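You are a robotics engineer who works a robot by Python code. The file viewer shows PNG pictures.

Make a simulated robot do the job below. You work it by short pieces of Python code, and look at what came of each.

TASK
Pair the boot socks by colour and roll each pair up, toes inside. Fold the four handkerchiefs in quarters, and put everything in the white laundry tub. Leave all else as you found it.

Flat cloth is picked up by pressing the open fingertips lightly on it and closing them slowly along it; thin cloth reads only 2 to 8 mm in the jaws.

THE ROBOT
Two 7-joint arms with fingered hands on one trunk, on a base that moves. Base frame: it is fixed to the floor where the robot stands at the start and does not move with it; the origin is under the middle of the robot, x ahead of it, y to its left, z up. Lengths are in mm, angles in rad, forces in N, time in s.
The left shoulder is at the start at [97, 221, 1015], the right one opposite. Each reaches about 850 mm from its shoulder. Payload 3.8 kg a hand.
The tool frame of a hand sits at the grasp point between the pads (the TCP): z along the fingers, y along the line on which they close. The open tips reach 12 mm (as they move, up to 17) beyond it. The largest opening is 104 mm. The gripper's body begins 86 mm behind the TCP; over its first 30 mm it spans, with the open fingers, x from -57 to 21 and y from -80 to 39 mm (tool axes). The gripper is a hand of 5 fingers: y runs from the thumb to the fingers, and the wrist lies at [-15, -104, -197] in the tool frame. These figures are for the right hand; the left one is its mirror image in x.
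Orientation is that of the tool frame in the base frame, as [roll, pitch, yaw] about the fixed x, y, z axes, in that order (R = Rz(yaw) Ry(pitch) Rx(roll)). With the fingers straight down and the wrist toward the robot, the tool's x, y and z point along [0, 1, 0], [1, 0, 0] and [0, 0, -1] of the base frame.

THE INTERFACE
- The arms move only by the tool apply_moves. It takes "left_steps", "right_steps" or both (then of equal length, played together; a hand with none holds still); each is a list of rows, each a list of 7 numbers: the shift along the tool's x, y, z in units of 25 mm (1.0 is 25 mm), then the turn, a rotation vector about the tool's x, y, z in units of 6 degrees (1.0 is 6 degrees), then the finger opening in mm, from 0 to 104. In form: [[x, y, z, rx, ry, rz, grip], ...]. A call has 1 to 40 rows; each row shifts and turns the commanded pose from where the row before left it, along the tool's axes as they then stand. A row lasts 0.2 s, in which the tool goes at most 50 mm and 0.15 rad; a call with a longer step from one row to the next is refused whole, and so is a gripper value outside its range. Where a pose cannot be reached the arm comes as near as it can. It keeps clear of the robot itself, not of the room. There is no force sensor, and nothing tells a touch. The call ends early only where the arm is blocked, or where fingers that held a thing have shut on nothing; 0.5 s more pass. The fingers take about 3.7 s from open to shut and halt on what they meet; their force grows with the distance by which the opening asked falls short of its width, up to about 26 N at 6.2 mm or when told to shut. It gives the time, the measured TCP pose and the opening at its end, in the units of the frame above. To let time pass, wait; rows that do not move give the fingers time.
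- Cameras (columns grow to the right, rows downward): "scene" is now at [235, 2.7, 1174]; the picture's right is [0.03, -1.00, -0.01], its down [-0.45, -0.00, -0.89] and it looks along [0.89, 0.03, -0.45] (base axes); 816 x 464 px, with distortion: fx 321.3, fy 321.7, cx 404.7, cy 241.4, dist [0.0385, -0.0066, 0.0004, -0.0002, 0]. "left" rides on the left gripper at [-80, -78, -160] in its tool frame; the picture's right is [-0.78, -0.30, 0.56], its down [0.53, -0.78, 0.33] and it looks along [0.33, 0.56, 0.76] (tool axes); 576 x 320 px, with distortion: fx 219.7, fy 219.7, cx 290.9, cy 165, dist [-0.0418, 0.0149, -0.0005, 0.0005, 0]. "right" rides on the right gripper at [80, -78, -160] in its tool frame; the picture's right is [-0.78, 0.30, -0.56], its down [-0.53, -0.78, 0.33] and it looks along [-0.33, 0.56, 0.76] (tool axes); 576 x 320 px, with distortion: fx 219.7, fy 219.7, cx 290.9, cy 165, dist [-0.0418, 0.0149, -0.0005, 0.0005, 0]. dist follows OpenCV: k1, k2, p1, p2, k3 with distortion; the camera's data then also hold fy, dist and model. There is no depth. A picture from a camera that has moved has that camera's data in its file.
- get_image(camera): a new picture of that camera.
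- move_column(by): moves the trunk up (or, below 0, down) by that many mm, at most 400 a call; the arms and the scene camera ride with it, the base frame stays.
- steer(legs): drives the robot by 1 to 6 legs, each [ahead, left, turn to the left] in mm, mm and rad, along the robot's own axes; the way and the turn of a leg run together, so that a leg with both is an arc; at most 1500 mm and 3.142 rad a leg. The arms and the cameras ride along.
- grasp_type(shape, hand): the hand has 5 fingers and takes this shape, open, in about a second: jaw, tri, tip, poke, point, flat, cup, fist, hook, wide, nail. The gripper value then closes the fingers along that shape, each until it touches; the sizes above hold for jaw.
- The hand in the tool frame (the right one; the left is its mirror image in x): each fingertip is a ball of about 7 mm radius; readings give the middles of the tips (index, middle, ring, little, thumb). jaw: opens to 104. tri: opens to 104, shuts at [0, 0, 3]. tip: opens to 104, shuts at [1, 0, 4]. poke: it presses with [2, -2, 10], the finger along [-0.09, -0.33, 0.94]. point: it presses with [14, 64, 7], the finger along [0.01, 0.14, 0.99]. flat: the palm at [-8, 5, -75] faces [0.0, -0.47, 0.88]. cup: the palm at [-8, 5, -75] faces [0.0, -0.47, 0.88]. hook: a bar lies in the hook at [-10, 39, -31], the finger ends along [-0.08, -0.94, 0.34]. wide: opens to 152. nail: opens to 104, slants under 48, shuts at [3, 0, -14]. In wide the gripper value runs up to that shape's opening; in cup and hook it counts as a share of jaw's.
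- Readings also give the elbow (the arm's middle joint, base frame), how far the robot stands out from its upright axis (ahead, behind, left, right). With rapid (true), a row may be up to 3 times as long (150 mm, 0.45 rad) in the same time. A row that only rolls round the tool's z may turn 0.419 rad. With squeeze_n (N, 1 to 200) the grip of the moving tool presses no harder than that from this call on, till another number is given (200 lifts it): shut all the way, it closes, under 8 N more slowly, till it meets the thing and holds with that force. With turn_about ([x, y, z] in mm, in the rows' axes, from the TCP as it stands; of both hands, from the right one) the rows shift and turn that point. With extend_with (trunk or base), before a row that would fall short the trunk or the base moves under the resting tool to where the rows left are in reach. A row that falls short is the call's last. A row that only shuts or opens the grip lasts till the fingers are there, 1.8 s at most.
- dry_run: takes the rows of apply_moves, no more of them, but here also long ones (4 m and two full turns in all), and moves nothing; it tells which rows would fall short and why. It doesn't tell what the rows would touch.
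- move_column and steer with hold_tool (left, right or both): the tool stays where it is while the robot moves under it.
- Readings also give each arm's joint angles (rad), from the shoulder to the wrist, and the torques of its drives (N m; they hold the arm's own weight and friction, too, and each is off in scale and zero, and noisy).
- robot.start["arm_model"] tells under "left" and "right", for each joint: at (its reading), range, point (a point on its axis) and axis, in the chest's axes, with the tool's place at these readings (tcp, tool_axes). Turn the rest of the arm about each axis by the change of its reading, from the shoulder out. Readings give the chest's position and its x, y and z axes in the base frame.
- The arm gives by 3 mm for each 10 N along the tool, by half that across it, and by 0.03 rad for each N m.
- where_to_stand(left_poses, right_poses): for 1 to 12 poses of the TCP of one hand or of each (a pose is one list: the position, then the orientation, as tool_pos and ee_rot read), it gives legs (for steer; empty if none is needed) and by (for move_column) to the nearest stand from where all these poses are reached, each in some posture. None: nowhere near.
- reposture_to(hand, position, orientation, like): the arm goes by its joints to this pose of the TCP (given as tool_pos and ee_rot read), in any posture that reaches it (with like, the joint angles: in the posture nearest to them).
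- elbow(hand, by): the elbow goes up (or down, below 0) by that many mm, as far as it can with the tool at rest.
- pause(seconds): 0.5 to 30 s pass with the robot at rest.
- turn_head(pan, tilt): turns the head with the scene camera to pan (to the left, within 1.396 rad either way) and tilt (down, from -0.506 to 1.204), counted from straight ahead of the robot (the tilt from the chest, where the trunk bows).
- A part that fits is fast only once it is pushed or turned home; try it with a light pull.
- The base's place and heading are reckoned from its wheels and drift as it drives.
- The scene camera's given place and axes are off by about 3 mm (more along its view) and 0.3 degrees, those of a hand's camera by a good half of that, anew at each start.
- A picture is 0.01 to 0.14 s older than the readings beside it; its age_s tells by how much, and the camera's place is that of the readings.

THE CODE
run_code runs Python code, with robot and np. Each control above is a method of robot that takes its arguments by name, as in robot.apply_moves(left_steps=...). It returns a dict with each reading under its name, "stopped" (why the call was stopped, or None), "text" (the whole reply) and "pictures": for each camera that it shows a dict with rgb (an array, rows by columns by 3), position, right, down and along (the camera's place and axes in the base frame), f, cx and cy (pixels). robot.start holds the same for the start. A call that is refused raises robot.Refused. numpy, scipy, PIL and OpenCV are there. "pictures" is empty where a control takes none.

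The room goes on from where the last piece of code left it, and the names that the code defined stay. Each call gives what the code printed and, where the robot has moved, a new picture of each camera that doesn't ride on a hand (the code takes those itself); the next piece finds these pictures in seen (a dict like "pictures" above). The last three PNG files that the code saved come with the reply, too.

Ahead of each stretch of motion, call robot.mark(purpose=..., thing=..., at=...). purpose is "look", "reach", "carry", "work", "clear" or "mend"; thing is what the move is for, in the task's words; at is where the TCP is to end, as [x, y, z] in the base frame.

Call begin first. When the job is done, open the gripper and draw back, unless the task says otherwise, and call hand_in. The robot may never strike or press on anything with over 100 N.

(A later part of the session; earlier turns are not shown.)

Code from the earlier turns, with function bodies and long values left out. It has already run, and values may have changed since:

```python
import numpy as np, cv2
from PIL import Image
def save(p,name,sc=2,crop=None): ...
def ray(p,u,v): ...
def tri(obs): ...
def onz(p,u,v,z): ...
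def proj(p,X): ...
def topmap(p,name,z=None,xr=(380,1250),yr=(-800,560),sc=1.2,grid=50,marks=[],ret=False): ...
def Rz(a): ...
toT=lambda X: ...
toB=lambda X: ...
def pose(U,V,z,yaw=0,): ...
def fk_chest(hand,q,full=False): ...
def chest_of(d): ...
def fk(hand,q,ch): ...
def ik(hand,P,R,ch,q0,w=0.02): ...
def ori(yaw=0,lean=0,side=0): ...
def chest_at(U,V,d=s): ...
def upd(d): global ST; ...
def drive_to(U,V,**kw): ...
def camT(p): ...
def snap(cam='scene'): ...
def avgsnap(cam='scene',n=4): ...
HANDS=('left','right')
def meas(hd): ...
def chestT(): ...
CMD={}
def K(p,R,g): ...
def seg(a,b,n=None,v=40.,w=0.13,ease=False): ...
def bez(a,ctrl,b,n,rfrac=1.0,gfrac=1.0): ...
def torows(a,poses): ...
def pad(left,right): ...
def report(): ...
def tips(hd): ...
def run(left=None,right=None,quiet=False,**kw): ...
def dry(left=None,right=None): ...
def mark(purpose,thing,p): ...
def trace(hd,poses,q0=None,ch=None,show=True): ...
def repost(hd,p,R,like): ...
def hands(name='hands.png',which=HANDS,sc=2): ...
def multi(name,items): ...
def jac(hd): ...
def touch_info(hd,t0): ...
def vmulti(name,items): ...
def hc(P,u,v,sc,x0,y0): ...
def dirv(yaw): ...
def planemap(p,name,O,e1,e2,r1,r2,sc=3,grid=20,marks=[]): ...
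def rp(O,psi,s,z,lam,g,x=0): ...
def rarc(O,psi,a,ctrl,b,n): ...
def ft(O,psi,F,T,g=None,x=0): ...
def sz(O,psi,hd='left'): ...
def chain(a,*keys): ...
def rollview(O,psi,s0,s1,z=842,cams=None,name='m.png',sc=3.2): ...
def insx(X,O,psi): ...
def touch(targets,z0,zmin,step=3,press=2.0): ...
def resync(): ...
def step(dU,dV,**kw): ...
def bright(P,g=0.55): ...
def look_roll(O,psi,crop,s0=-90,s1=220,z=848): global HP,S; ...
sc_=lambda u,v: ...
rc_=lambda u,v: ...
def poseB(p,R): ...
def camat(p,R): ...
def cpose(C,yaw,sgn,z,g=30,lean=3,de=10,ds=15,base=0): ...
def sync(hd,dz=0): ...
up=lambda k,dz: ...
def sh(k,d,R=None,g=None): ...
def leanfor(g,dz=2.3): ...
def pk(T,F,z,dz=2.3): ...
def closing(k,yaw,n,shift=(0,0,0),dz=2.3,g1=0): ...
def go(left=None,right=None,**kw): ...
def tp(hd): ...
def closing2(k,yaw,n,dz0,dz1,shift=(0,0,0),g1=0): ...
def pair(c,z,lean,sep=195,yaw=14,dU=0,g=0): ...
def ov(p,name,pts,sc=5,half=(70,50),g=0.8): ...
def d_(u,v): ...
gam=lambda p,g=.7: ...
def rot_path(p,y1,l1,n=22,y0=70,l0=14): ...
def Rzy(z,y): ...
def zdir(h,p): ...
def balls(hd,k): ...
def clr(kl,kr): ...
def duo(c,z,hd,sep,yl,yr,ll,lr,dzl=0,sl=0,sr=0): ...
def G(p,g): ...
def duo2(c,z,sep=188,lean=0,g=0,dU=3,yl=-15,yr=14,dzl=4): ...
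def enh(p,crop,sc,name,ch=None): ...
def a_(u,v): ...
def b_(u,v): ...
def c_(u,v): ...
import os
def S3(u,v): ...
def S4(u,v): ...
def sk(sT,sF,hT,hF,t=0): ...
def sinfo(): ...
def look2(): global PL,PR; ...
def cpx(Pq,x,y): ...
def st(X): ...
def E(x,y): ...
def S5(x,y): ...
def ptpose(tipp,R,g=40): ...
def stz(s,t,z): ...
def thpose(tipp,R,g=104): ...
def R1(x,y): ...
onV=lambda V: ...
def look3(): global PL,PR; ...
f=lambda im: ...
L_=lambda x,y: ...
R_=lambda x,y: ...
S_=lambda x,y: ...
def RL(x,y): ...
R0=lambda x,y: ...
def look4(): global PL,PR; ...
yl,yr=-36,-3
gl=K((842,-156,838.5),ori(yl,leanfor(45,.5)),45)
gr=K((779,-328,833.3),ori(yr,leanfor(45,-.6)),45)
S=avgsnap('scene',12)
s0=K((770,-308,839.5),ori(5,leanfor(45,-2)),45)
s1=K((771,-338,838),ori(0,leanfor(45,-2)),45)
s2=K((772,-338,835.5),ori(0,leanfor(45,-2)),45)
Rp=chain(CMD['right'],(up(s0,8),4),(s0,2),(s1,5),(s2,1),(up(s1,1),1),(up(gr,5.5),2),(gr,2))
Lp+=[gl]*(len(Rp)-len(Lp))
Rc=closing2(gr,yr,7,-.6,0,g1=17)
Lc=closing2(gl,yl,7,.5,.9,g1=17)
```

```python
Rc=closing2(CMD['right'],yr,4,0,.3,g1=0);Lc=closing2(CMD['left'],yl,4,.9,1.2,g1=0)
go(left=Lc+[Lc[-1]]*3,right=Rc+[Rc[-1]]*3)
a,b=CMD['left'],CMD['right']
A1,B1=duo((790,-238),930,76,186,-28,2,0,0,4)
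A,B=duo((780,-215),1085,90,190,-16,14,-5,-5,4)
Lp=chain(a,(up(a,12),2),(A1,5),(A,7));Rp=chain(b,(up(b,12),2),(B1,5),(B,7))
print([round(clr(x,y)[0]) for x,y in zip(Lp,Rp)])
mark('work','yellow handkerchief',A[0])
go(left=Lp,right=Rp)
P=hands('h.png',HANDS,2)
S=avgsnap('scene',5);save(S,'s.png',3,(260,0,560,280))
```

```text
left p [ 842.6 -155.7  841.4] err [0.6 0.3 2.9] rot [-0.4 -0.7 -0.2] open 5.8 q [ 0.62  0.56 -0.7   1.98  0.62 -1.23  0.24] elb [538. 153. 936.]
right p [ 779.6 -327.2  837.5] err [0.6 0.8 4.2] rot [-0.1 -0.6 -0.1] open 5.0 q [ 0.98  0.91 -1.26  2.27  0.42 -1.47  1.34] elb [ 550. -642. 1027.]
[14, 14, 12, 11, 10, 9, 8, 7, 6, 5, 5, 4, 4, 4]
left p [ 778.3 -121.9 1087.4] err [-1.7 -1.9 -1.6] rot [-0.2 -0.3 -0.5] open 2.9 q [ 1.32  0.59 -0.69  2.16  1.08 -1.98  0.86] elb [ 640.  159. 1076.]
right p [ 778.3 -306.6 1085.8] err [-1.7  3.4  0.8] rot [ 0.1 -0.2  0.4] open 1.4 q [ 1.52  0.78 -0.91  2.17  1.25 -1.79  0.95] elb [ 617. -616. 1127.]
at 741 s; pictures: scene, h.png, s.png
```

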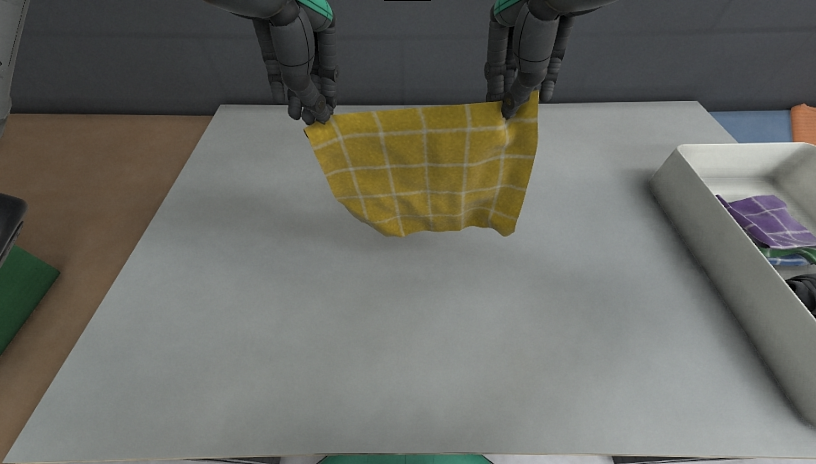

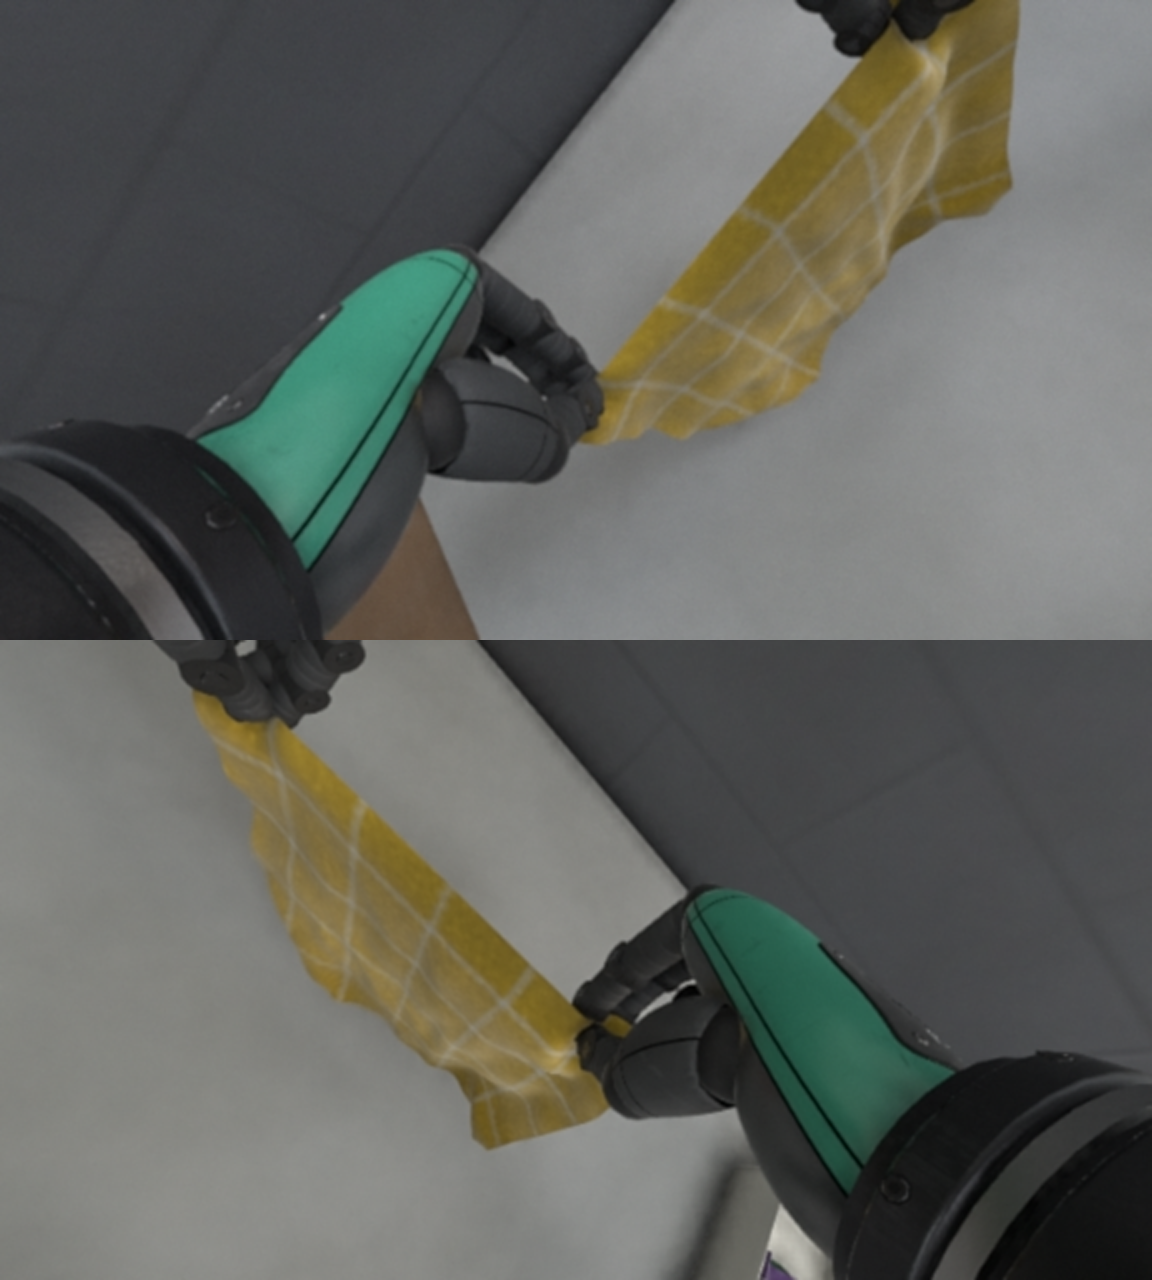

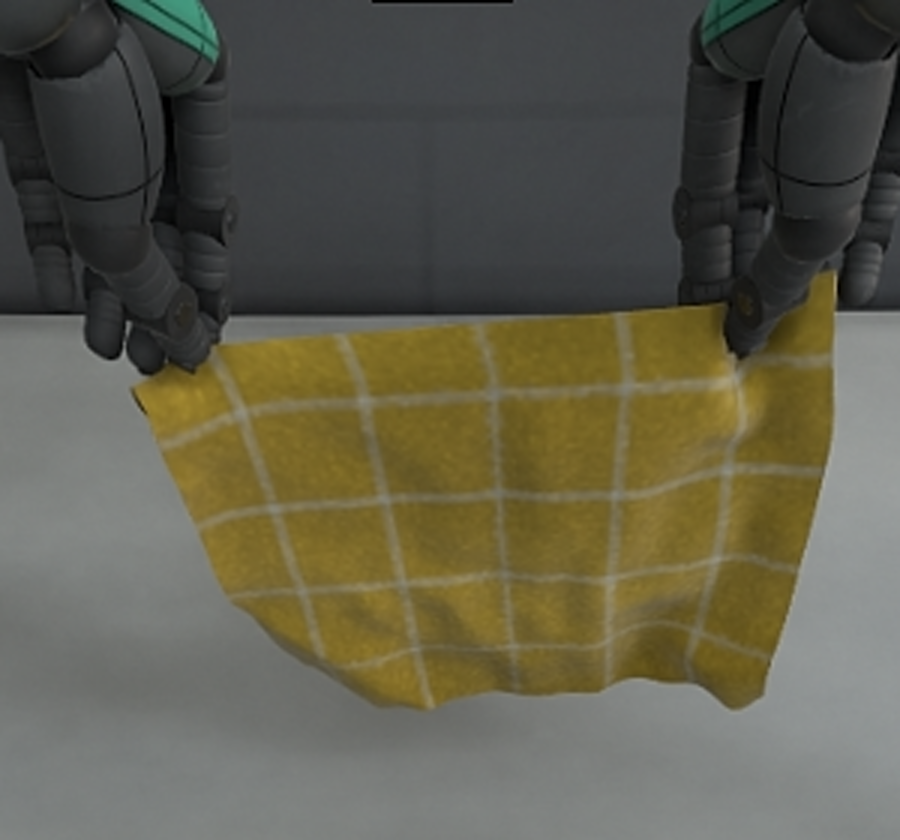

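```python
ks=[(duo((783,-212),1056,90,183,-14,16,-3,-3,4),2),(duo((800,-228),1026,90,183,-13,17,-3,-3,4),3),(duo((850,-246),968,90,183,-13,17,-3,-3,4),4)]
Lp=chain(CMD['left'],*[(k[0],n) for k,n in ks]);Rp=chain(CMD['right'],*[(k[1],n) for k,n in ks])
print([round(clr(x,y)[0]) for x,y in zip(Lp,Rp)])
mark('work','yellow handkerchief',Lp[-1][0])
go(left=Lp,right=Rp)
P=hands('h.png',HANDS,2)
S=avgsnap('scene',5);save(S,'s.png',3,(280,80,580,340))
```

```text
[2, 0, 1, 1, 1, 1, 1, 1, 1]
left p [ 850.2 -155.2  970.6] err [ 0.2 -0.7 -1.4] rot [ 0.1 -0.1 -0.3] open 1.8 q [ 1.28  0.62 -1.05  1.99  0.85 -1.59  0.91] elb [ 633.  163. 1062.]
right p [ 850.3 -336.7  970. ] err [0.3 0.8 2. ] rot [-0.2 -0.   0.2] open 1.4 q [ 1.27  0.88 -1.02  2.05  1.01 -1.43  0.72] elb [ 585. -638. 1080.]
at 743 s; pictures: scene, h.png, s.png
```

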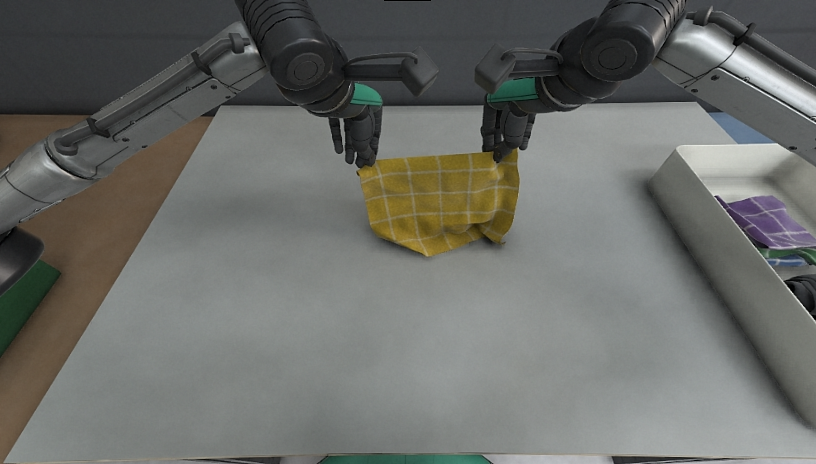

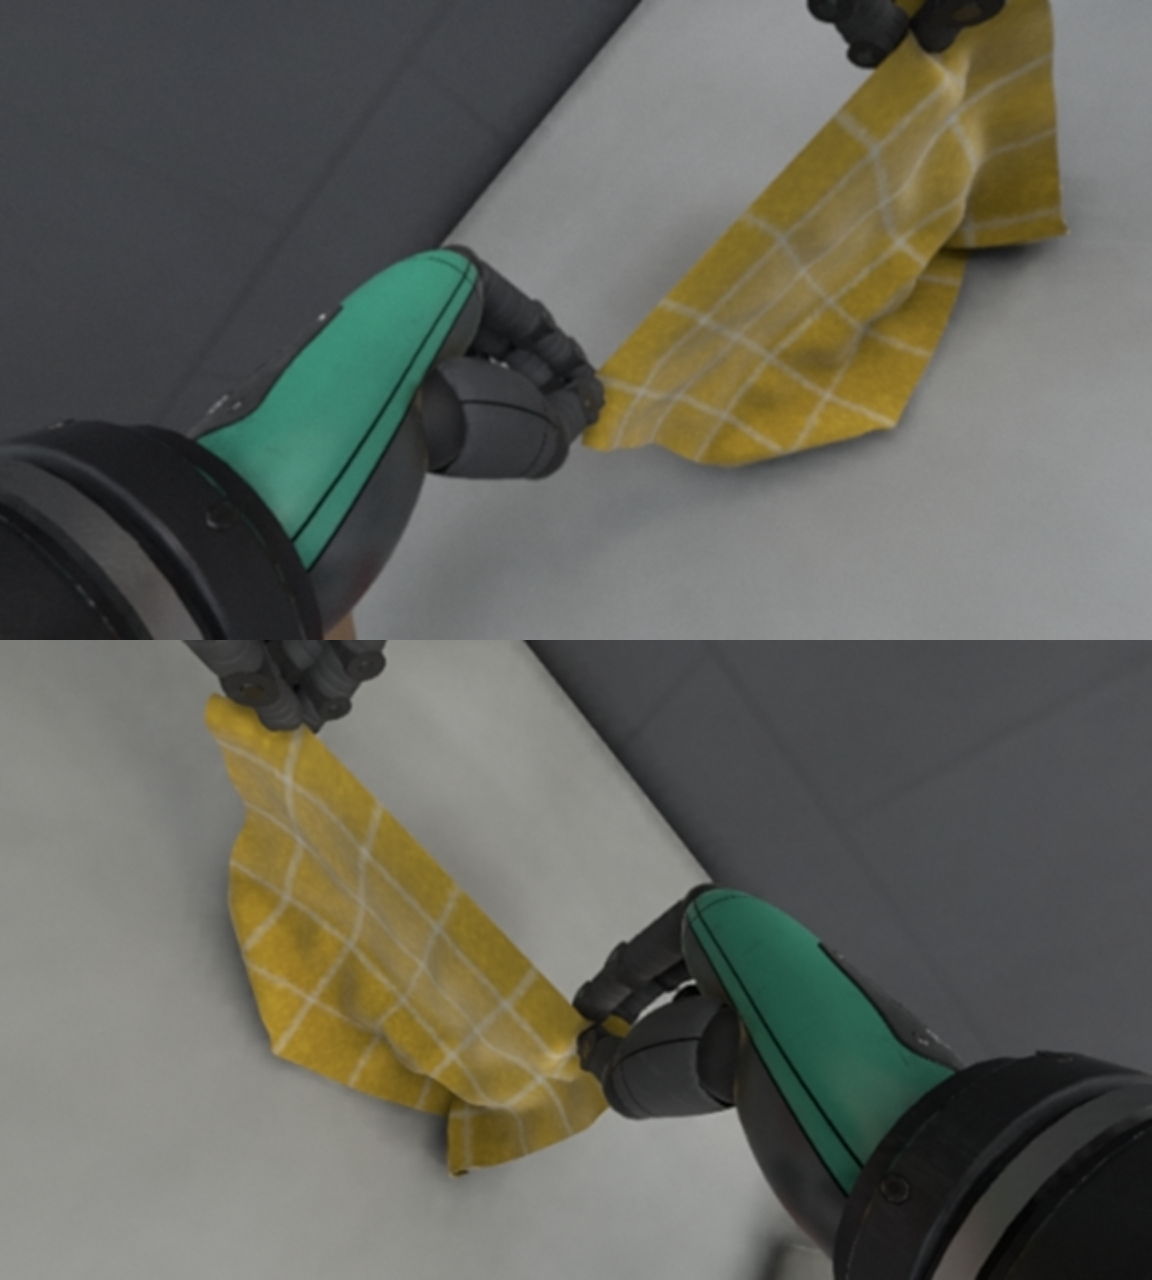

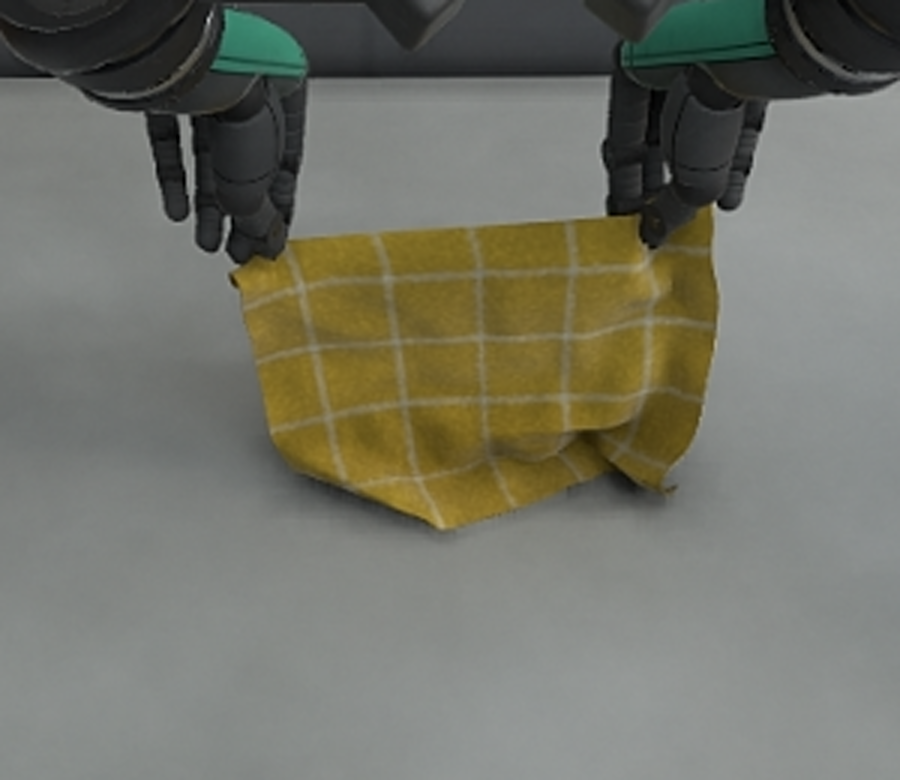

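```python
ks=[(duo((880,-272),985,90,183,-13,17,-3,-3,4),3),(duo((912,-300),985,90,183,-13,17,-3,-3,4),4)]
Lp=chain(CMD['left'],*[(k[0],n) for k,n in ks]);Rp=chain(CMD['right'],*[(k[1],n) for k,n in ks])
mark('work','yellow handkerchief',Lp[-1][0])
go(left=Lp,right=Rp)
P=hands('h.png',HANDS,2)
S=avgsnap('scene',5);save(S,'s.png',3,(300,60,600,320))
```

```text
left p [ 911.2 -209.7  987.8] err [-0.8 -1.2 -1.2] rot [ 0.1 -0.1 -0.3] open 1.8 q [ 1.41  0.38 -1.1   1.64  0.84 -1.55  0.84] elb [ 670.   97. 1082.]
right p [ 911.6 -391.2  987.1] err [-0.4  0.3  2.1] rot [-0.3 -0.1  0.2] open 1.4 q [ 1.31  0.88 -0.97  1.8   1.1  -1.38  0.48] elb [ 589. -637. 1089.]
at 746 s; pictures: scene, h.png, s.png
```

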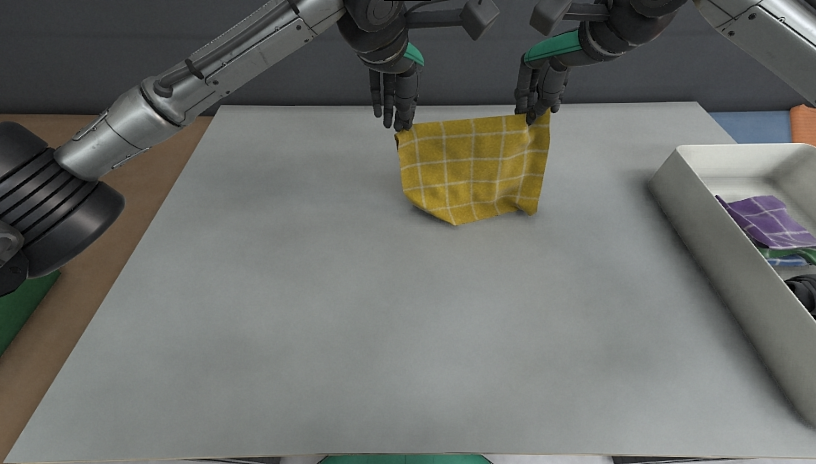

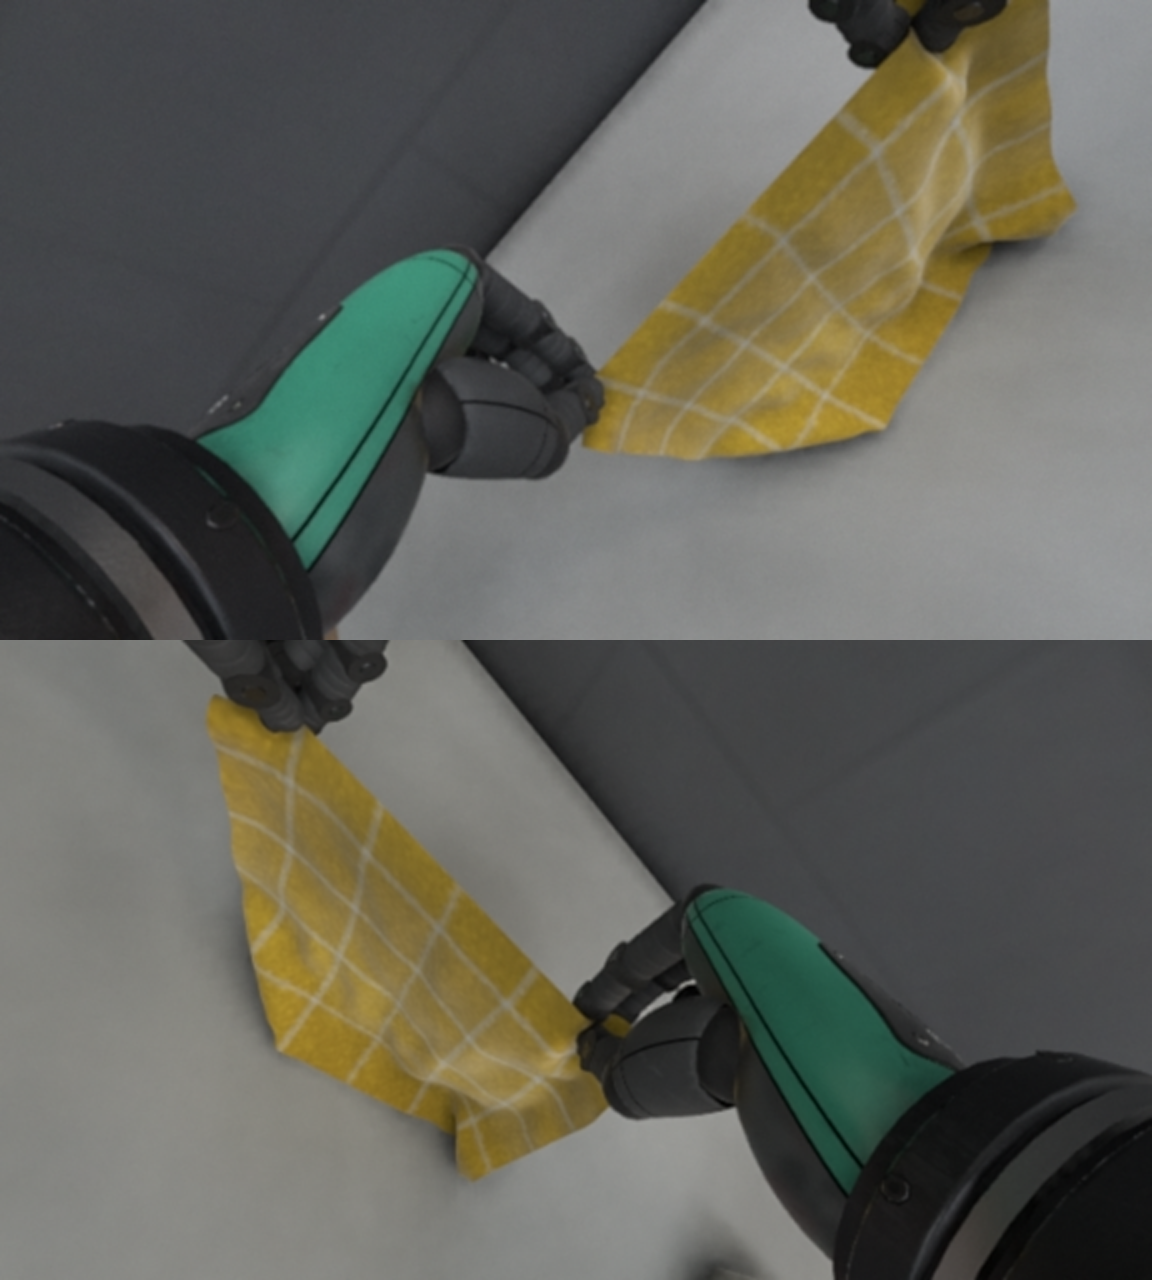

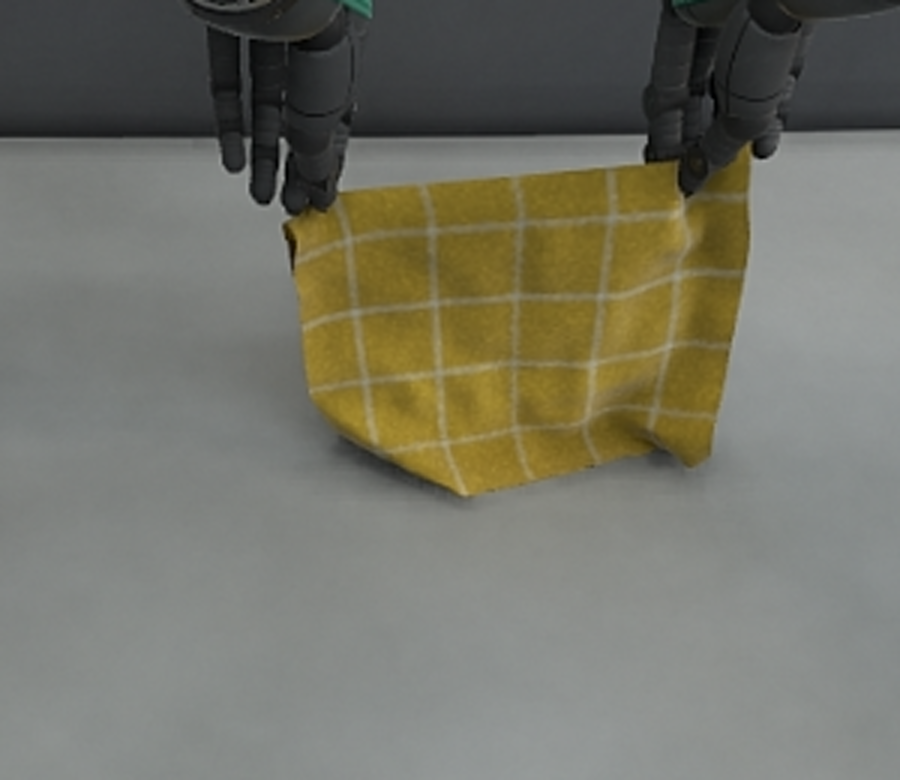

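```python
ks=[(duo((975,-250),1045,90,183,-13,16,4,4,4),4),(duo((1005,-215),1052,90,183,-13,15,8,8,4),2),(duo((1002,-215),1022,90,183,-13,15,10,10,4),3),(duo((950,-215),972,90,183,-13,15,12,12,4),4),(duo((870,-215),918,90,183,-13,15,14,14,4),5),(duo((810,-215),880,90,183,-13,15,16,16,4),4)]
Lp=chain(CMD['left'],*[(k[0],n) for k,n in ks]);Rp=chain(CMD['right'],*[(k[1],n) for k,n in ks])
print([round(clr(x,y)[0]) for x,y in zip(Lp,Rp)])
mark('work','yellow handkerchief',Lp[5][0])
go(left=Lp[:6],right=Rp[:6])
P=hands('h.png',HANDS,2)
S=avgsnap('scene',5);save(S,'s.png',3,(260,0,560,240))
```

```text
[3, 5, 7, 9, 11, 12, 13, 14, 15, 16, 16, 17, 17, 18, 18, 19, 19, 20, 20, 21, 22, 22]
left p [1004.4 -124.7 1055.6] err [-0.6 -1.2 -0.4] rot [ 0.1 -0.2 -0.1] open 1.8 q [ 1.47  0.49 -0.98  1.48  0.84 -1.35  0.58] elb [ 663.  129. 1104.]
right p [1004.7 -305.1 1054.5] err [-0.3  1.4  2.5] rot [-0.4  0.1  0.2] open 1.8 q [ 1.5   0.54 -1.02  1.47  0.93 -1.3   0.52] elb [ 654. -556. 1112.]
at 748 s; pictures: scene, h.png, s.png
```

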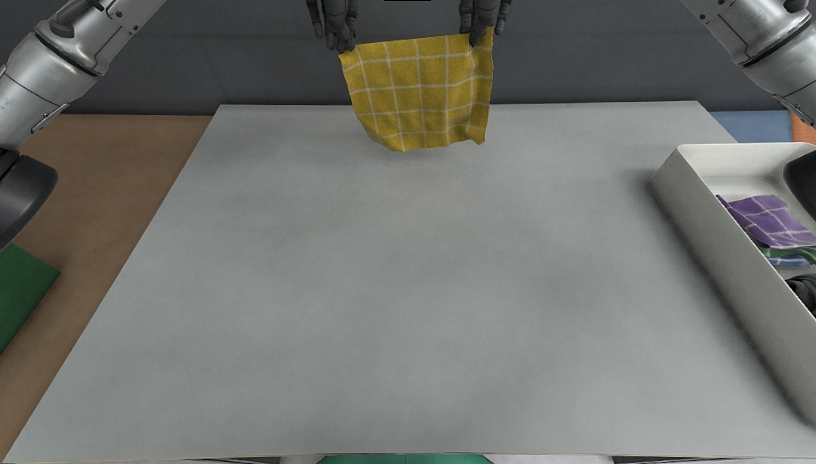

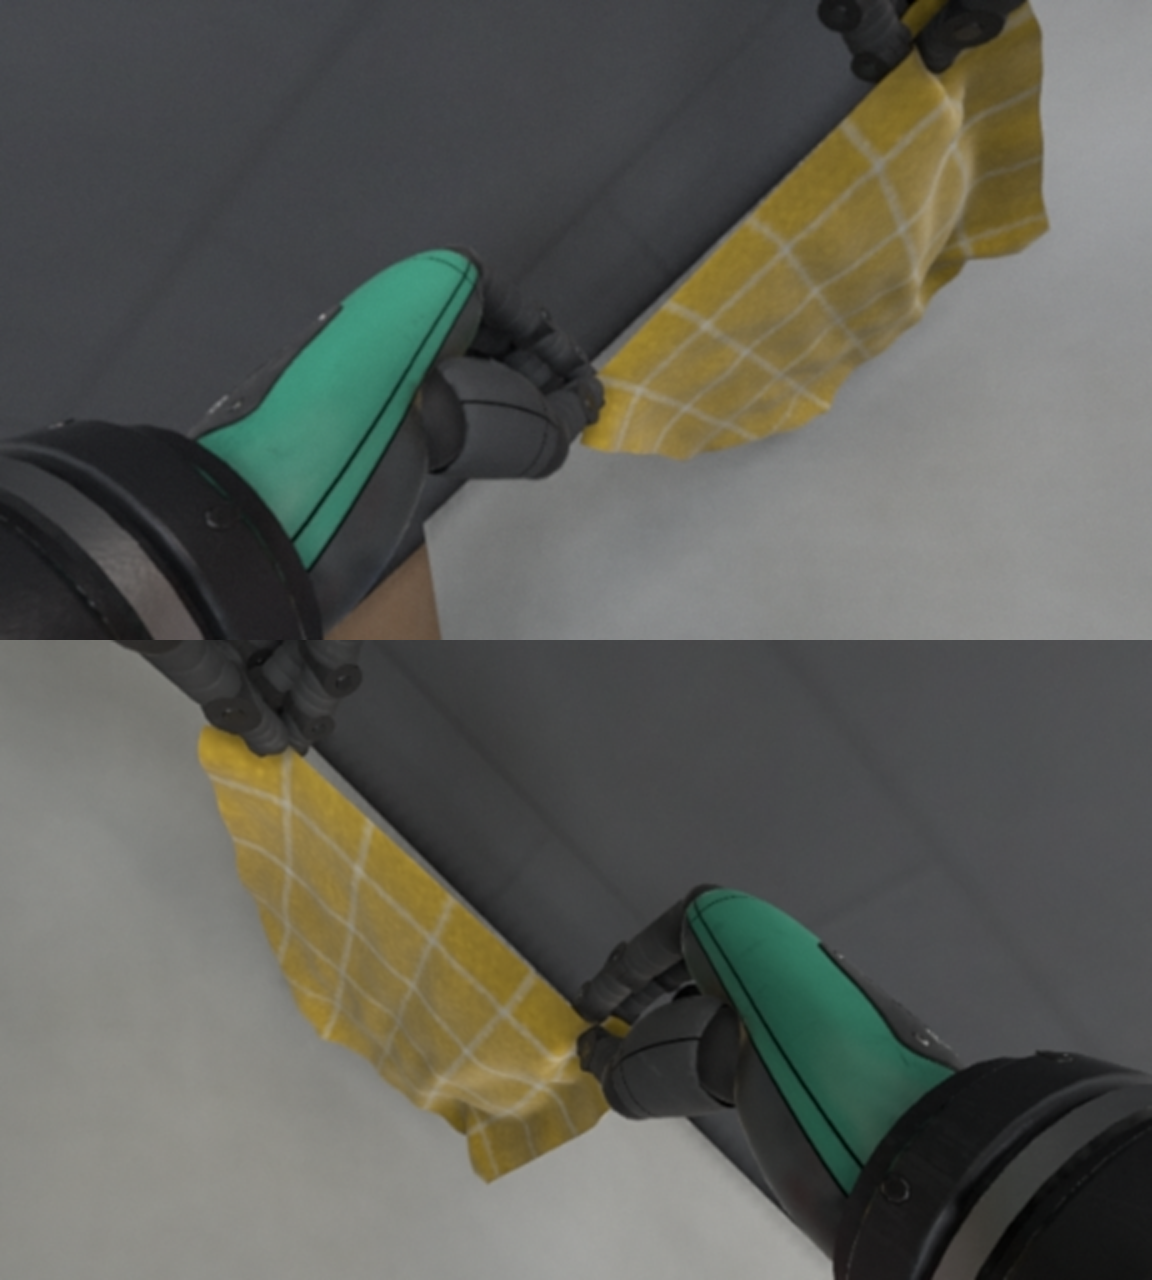

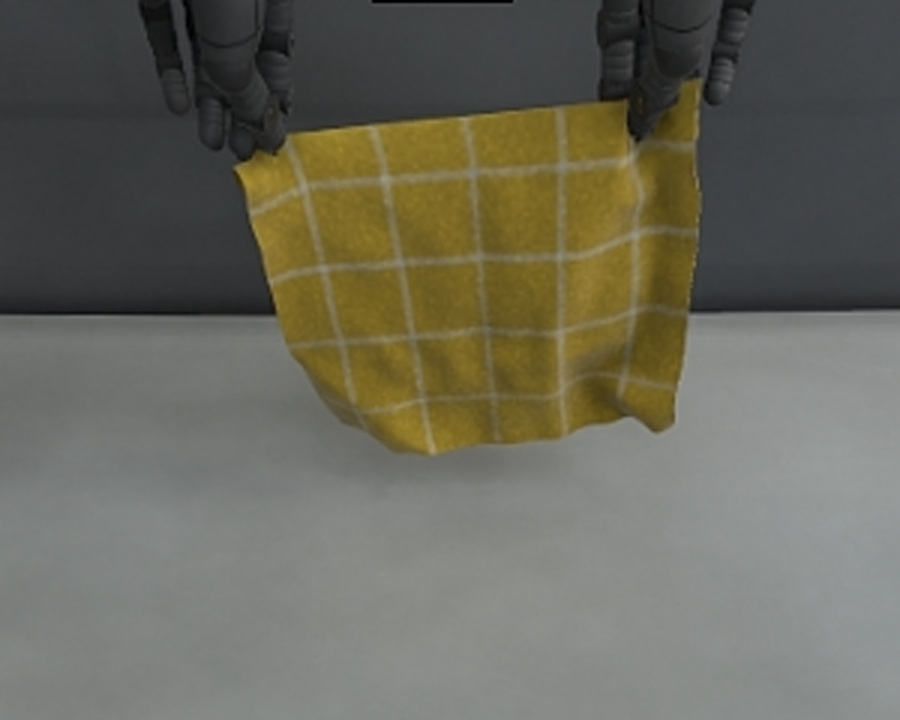

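```python
ks=[(duo((1000,-215),1012,90,183,-13,17,10,10,12),3),(duo((950,-208),966,90,183,-13,17,12,12,12),4),(duo((870,-208),914,90,183,-13,16,14,14,11),5),(duo((805,-212),876,90,183,-13,15,16,16,10),4)]
Lp=chain(CMD['left'],*[(k[0],n) for k,n in ks]);Rp=chain(CMD['right'],*[(k[1],n) for k,n in ks])
print([round(clr(x,y)[0]) for x,y in zip(Lp,Rp)])
mark('work','yellow handkerchief',Lp[-1][0])
go(left=Lp,right=Rp)
P=hands('h.png',HANDS,2)
S=avgsnap('scene',5);save(S,'s.png',4,(300,120,530,300))
```

```text
[15, 17, 20, 21, 21, 22, 23, 23, 23, 23, 23, 23, 23, 23, 23, 23]
left p [ 805.4 -121.4  885. ] err [ 0.4 -0.9 -1. ] rot [-0.2 -0.6 -0.3] open 1.8 q [ 0.89  0.95 -1.14  2.35  0.23 -1.23  1.14] elb [ 538.  236. 1020.]
right p [ 805.9 -302.3  878.1] err [0.9 1.2 2.1] rot [-0.  -0.4  0.5] open 1.8 q [ 0.91  1.   -1.18  2.34  0.26 -1.14  1.13] elb [ 526. -660. 1031.]
at 752 s; pictures: scene, h.png, s.png
```

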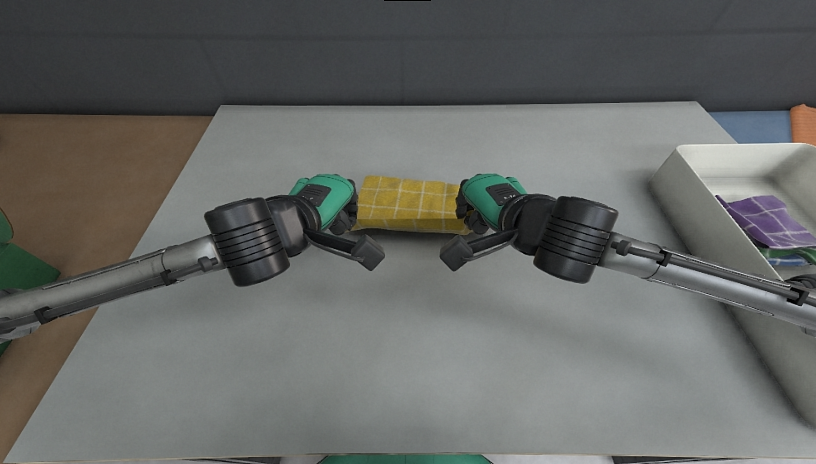

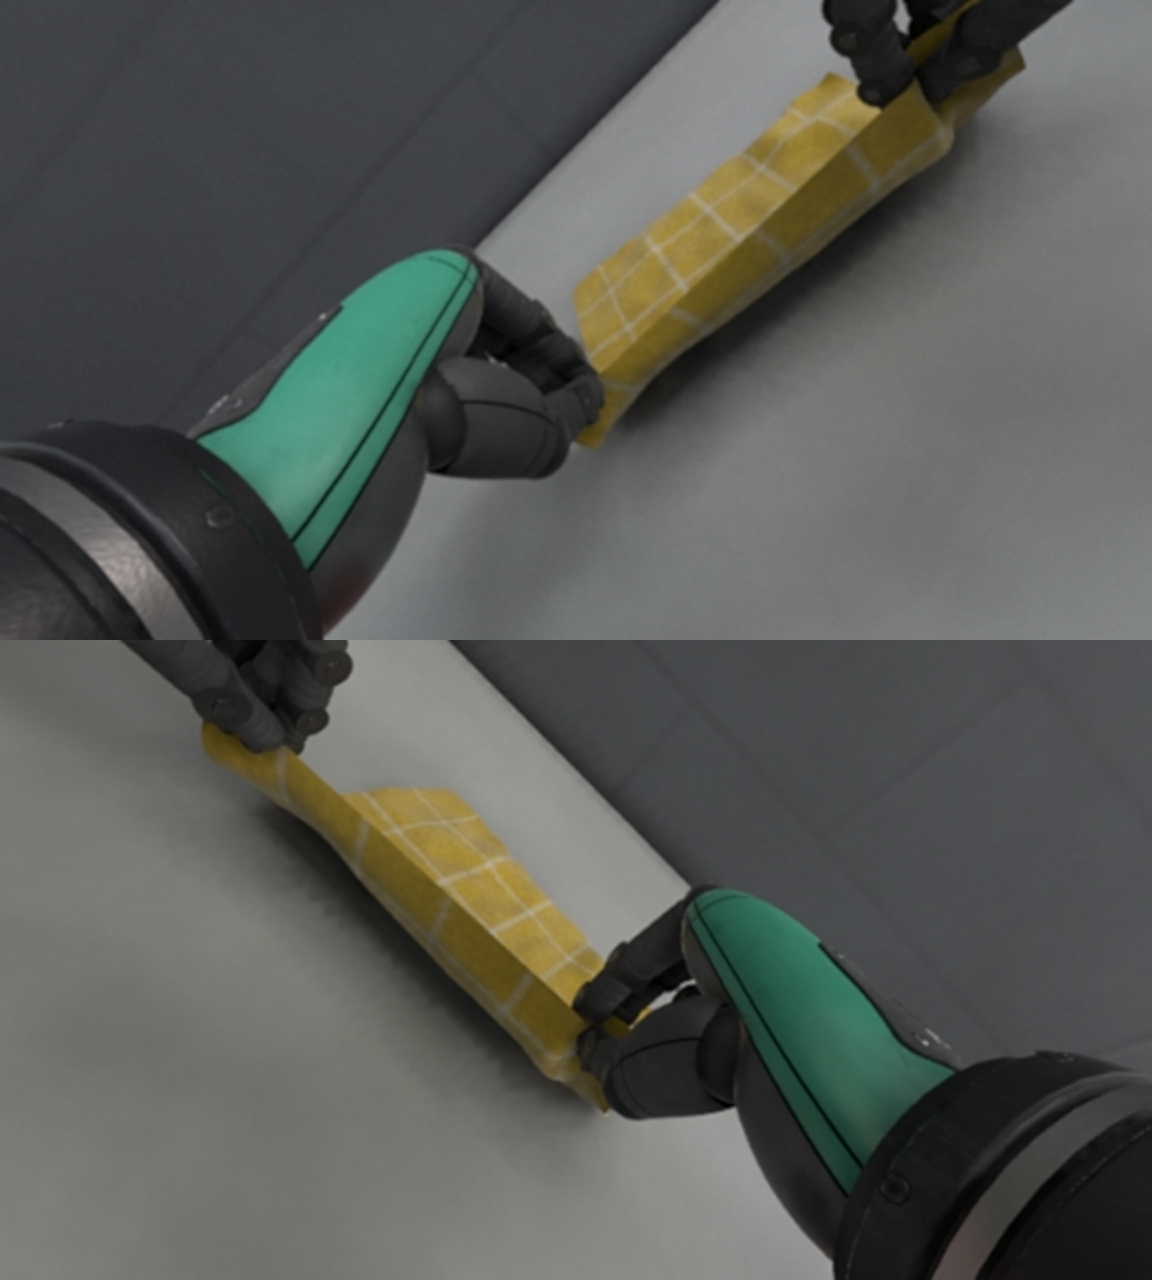

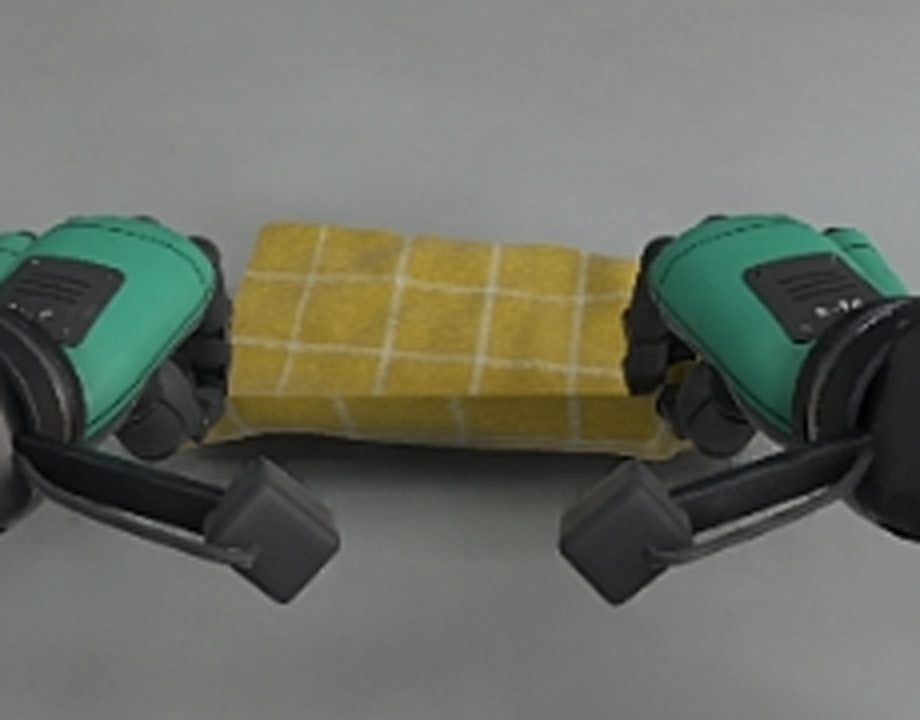

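```python
ks=[(duo((778,-213),856,90,183,-13,15,16,16,7),3),(duo((762,-213),845,90,183,-13,15,12,12,6),3)]
Lp=chain(CMD['left'],*[(k[0],n) for k,n in ks]);Rp=chain(CMD['right'],*[(k[1],n) for k,n in ks])
k2=G(duo((752,-213),846,90,188,-14,15,4,4,5),26);k3=G(duo((800,-213),895,90,200,-14,14,0,0,4),20)
Lp+=chain(Lp[-1],(k2[0],5),(up(k2[0],22),2),(k3[0],3));Rp+=chain(Rp[-1],(k2[1],5),(up(k2[1],22),2),(k3[1],3))
print([round(clr(x,y)[0]) for x,y in zip(Lp,Rp)])
mark('work','yellow handkerchief',k2[0][0])
go(left=Lp,right=Rp)
P=hands('h.png',HANDS,2)
S=avgsnap('scene',5);save(S,'s.png',4,(300,130,530,310))
```

```text
[23, 22, 22, 21, 19, 18, 17, 16, 16, 15, 14, 14, 14, 16, 17, 19]
left p [ 801.4 -112.3  897. ] err [ 1.4  0.7 -2. ] rot [-0.2 -0.2 -0.2] open 20.2 q [ 1.02  0.88 -1.06  2.25  0.68 -1.41  0.96] elb [ 567.  222. 1033.]
right p [ 800.8 -312.9  895.9] err [0.8 0.1 0.9] rot [ 0.3 -0.1  0.3] open 18.7 q [ 1.06  0.92 -1.09  2.25  0.71 -1.36  0.96] elb [ 558. -646. 1044.]
at 756 s; pictures: scene, h.png, s.png
```

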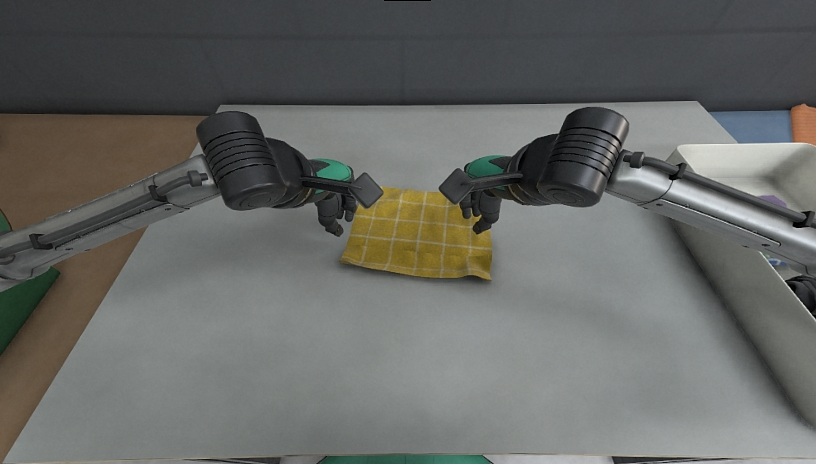

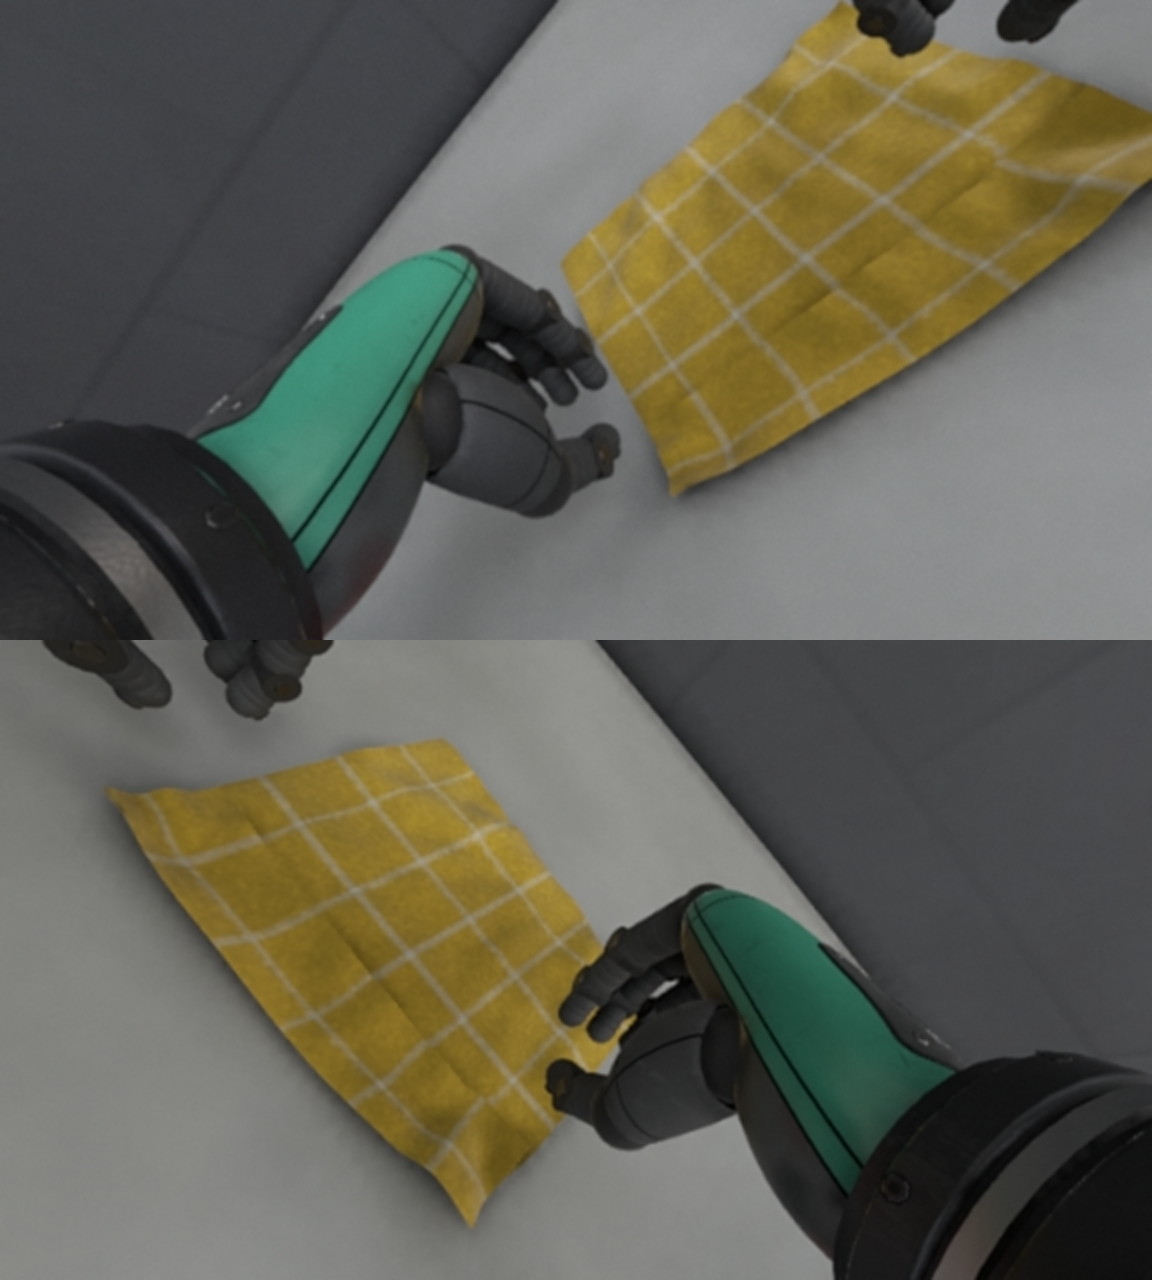

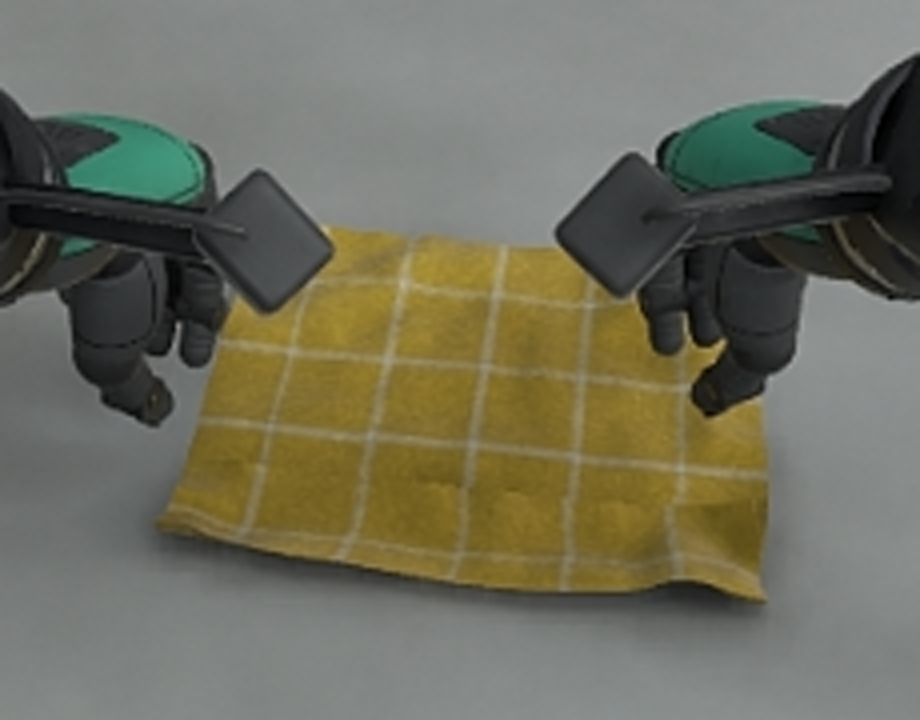

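```python
PL=avgsnap('left',10);PR=avgsnap('right',10)
topmap(PL,'tl.png',z=833,xr=(720,970),yr=(-380,-90),sc=3,grid=20)
topmap(PR,'tr.png',z=830,xr=(720,970),yr=(-380,-90),sc=3,grid=20)
im=np.hstack([np.array(Image.open('tl.png')),np.array(Image.open('tr.png'))])
Image.fromarray(np.clip((im.astype(float)-30)*1.6,0,255).astype(np.uint8)).save('t.png')
os.remove('tl.png');os.remove('tr.png')
```

```text
at 756 s; pictures: t.png
```

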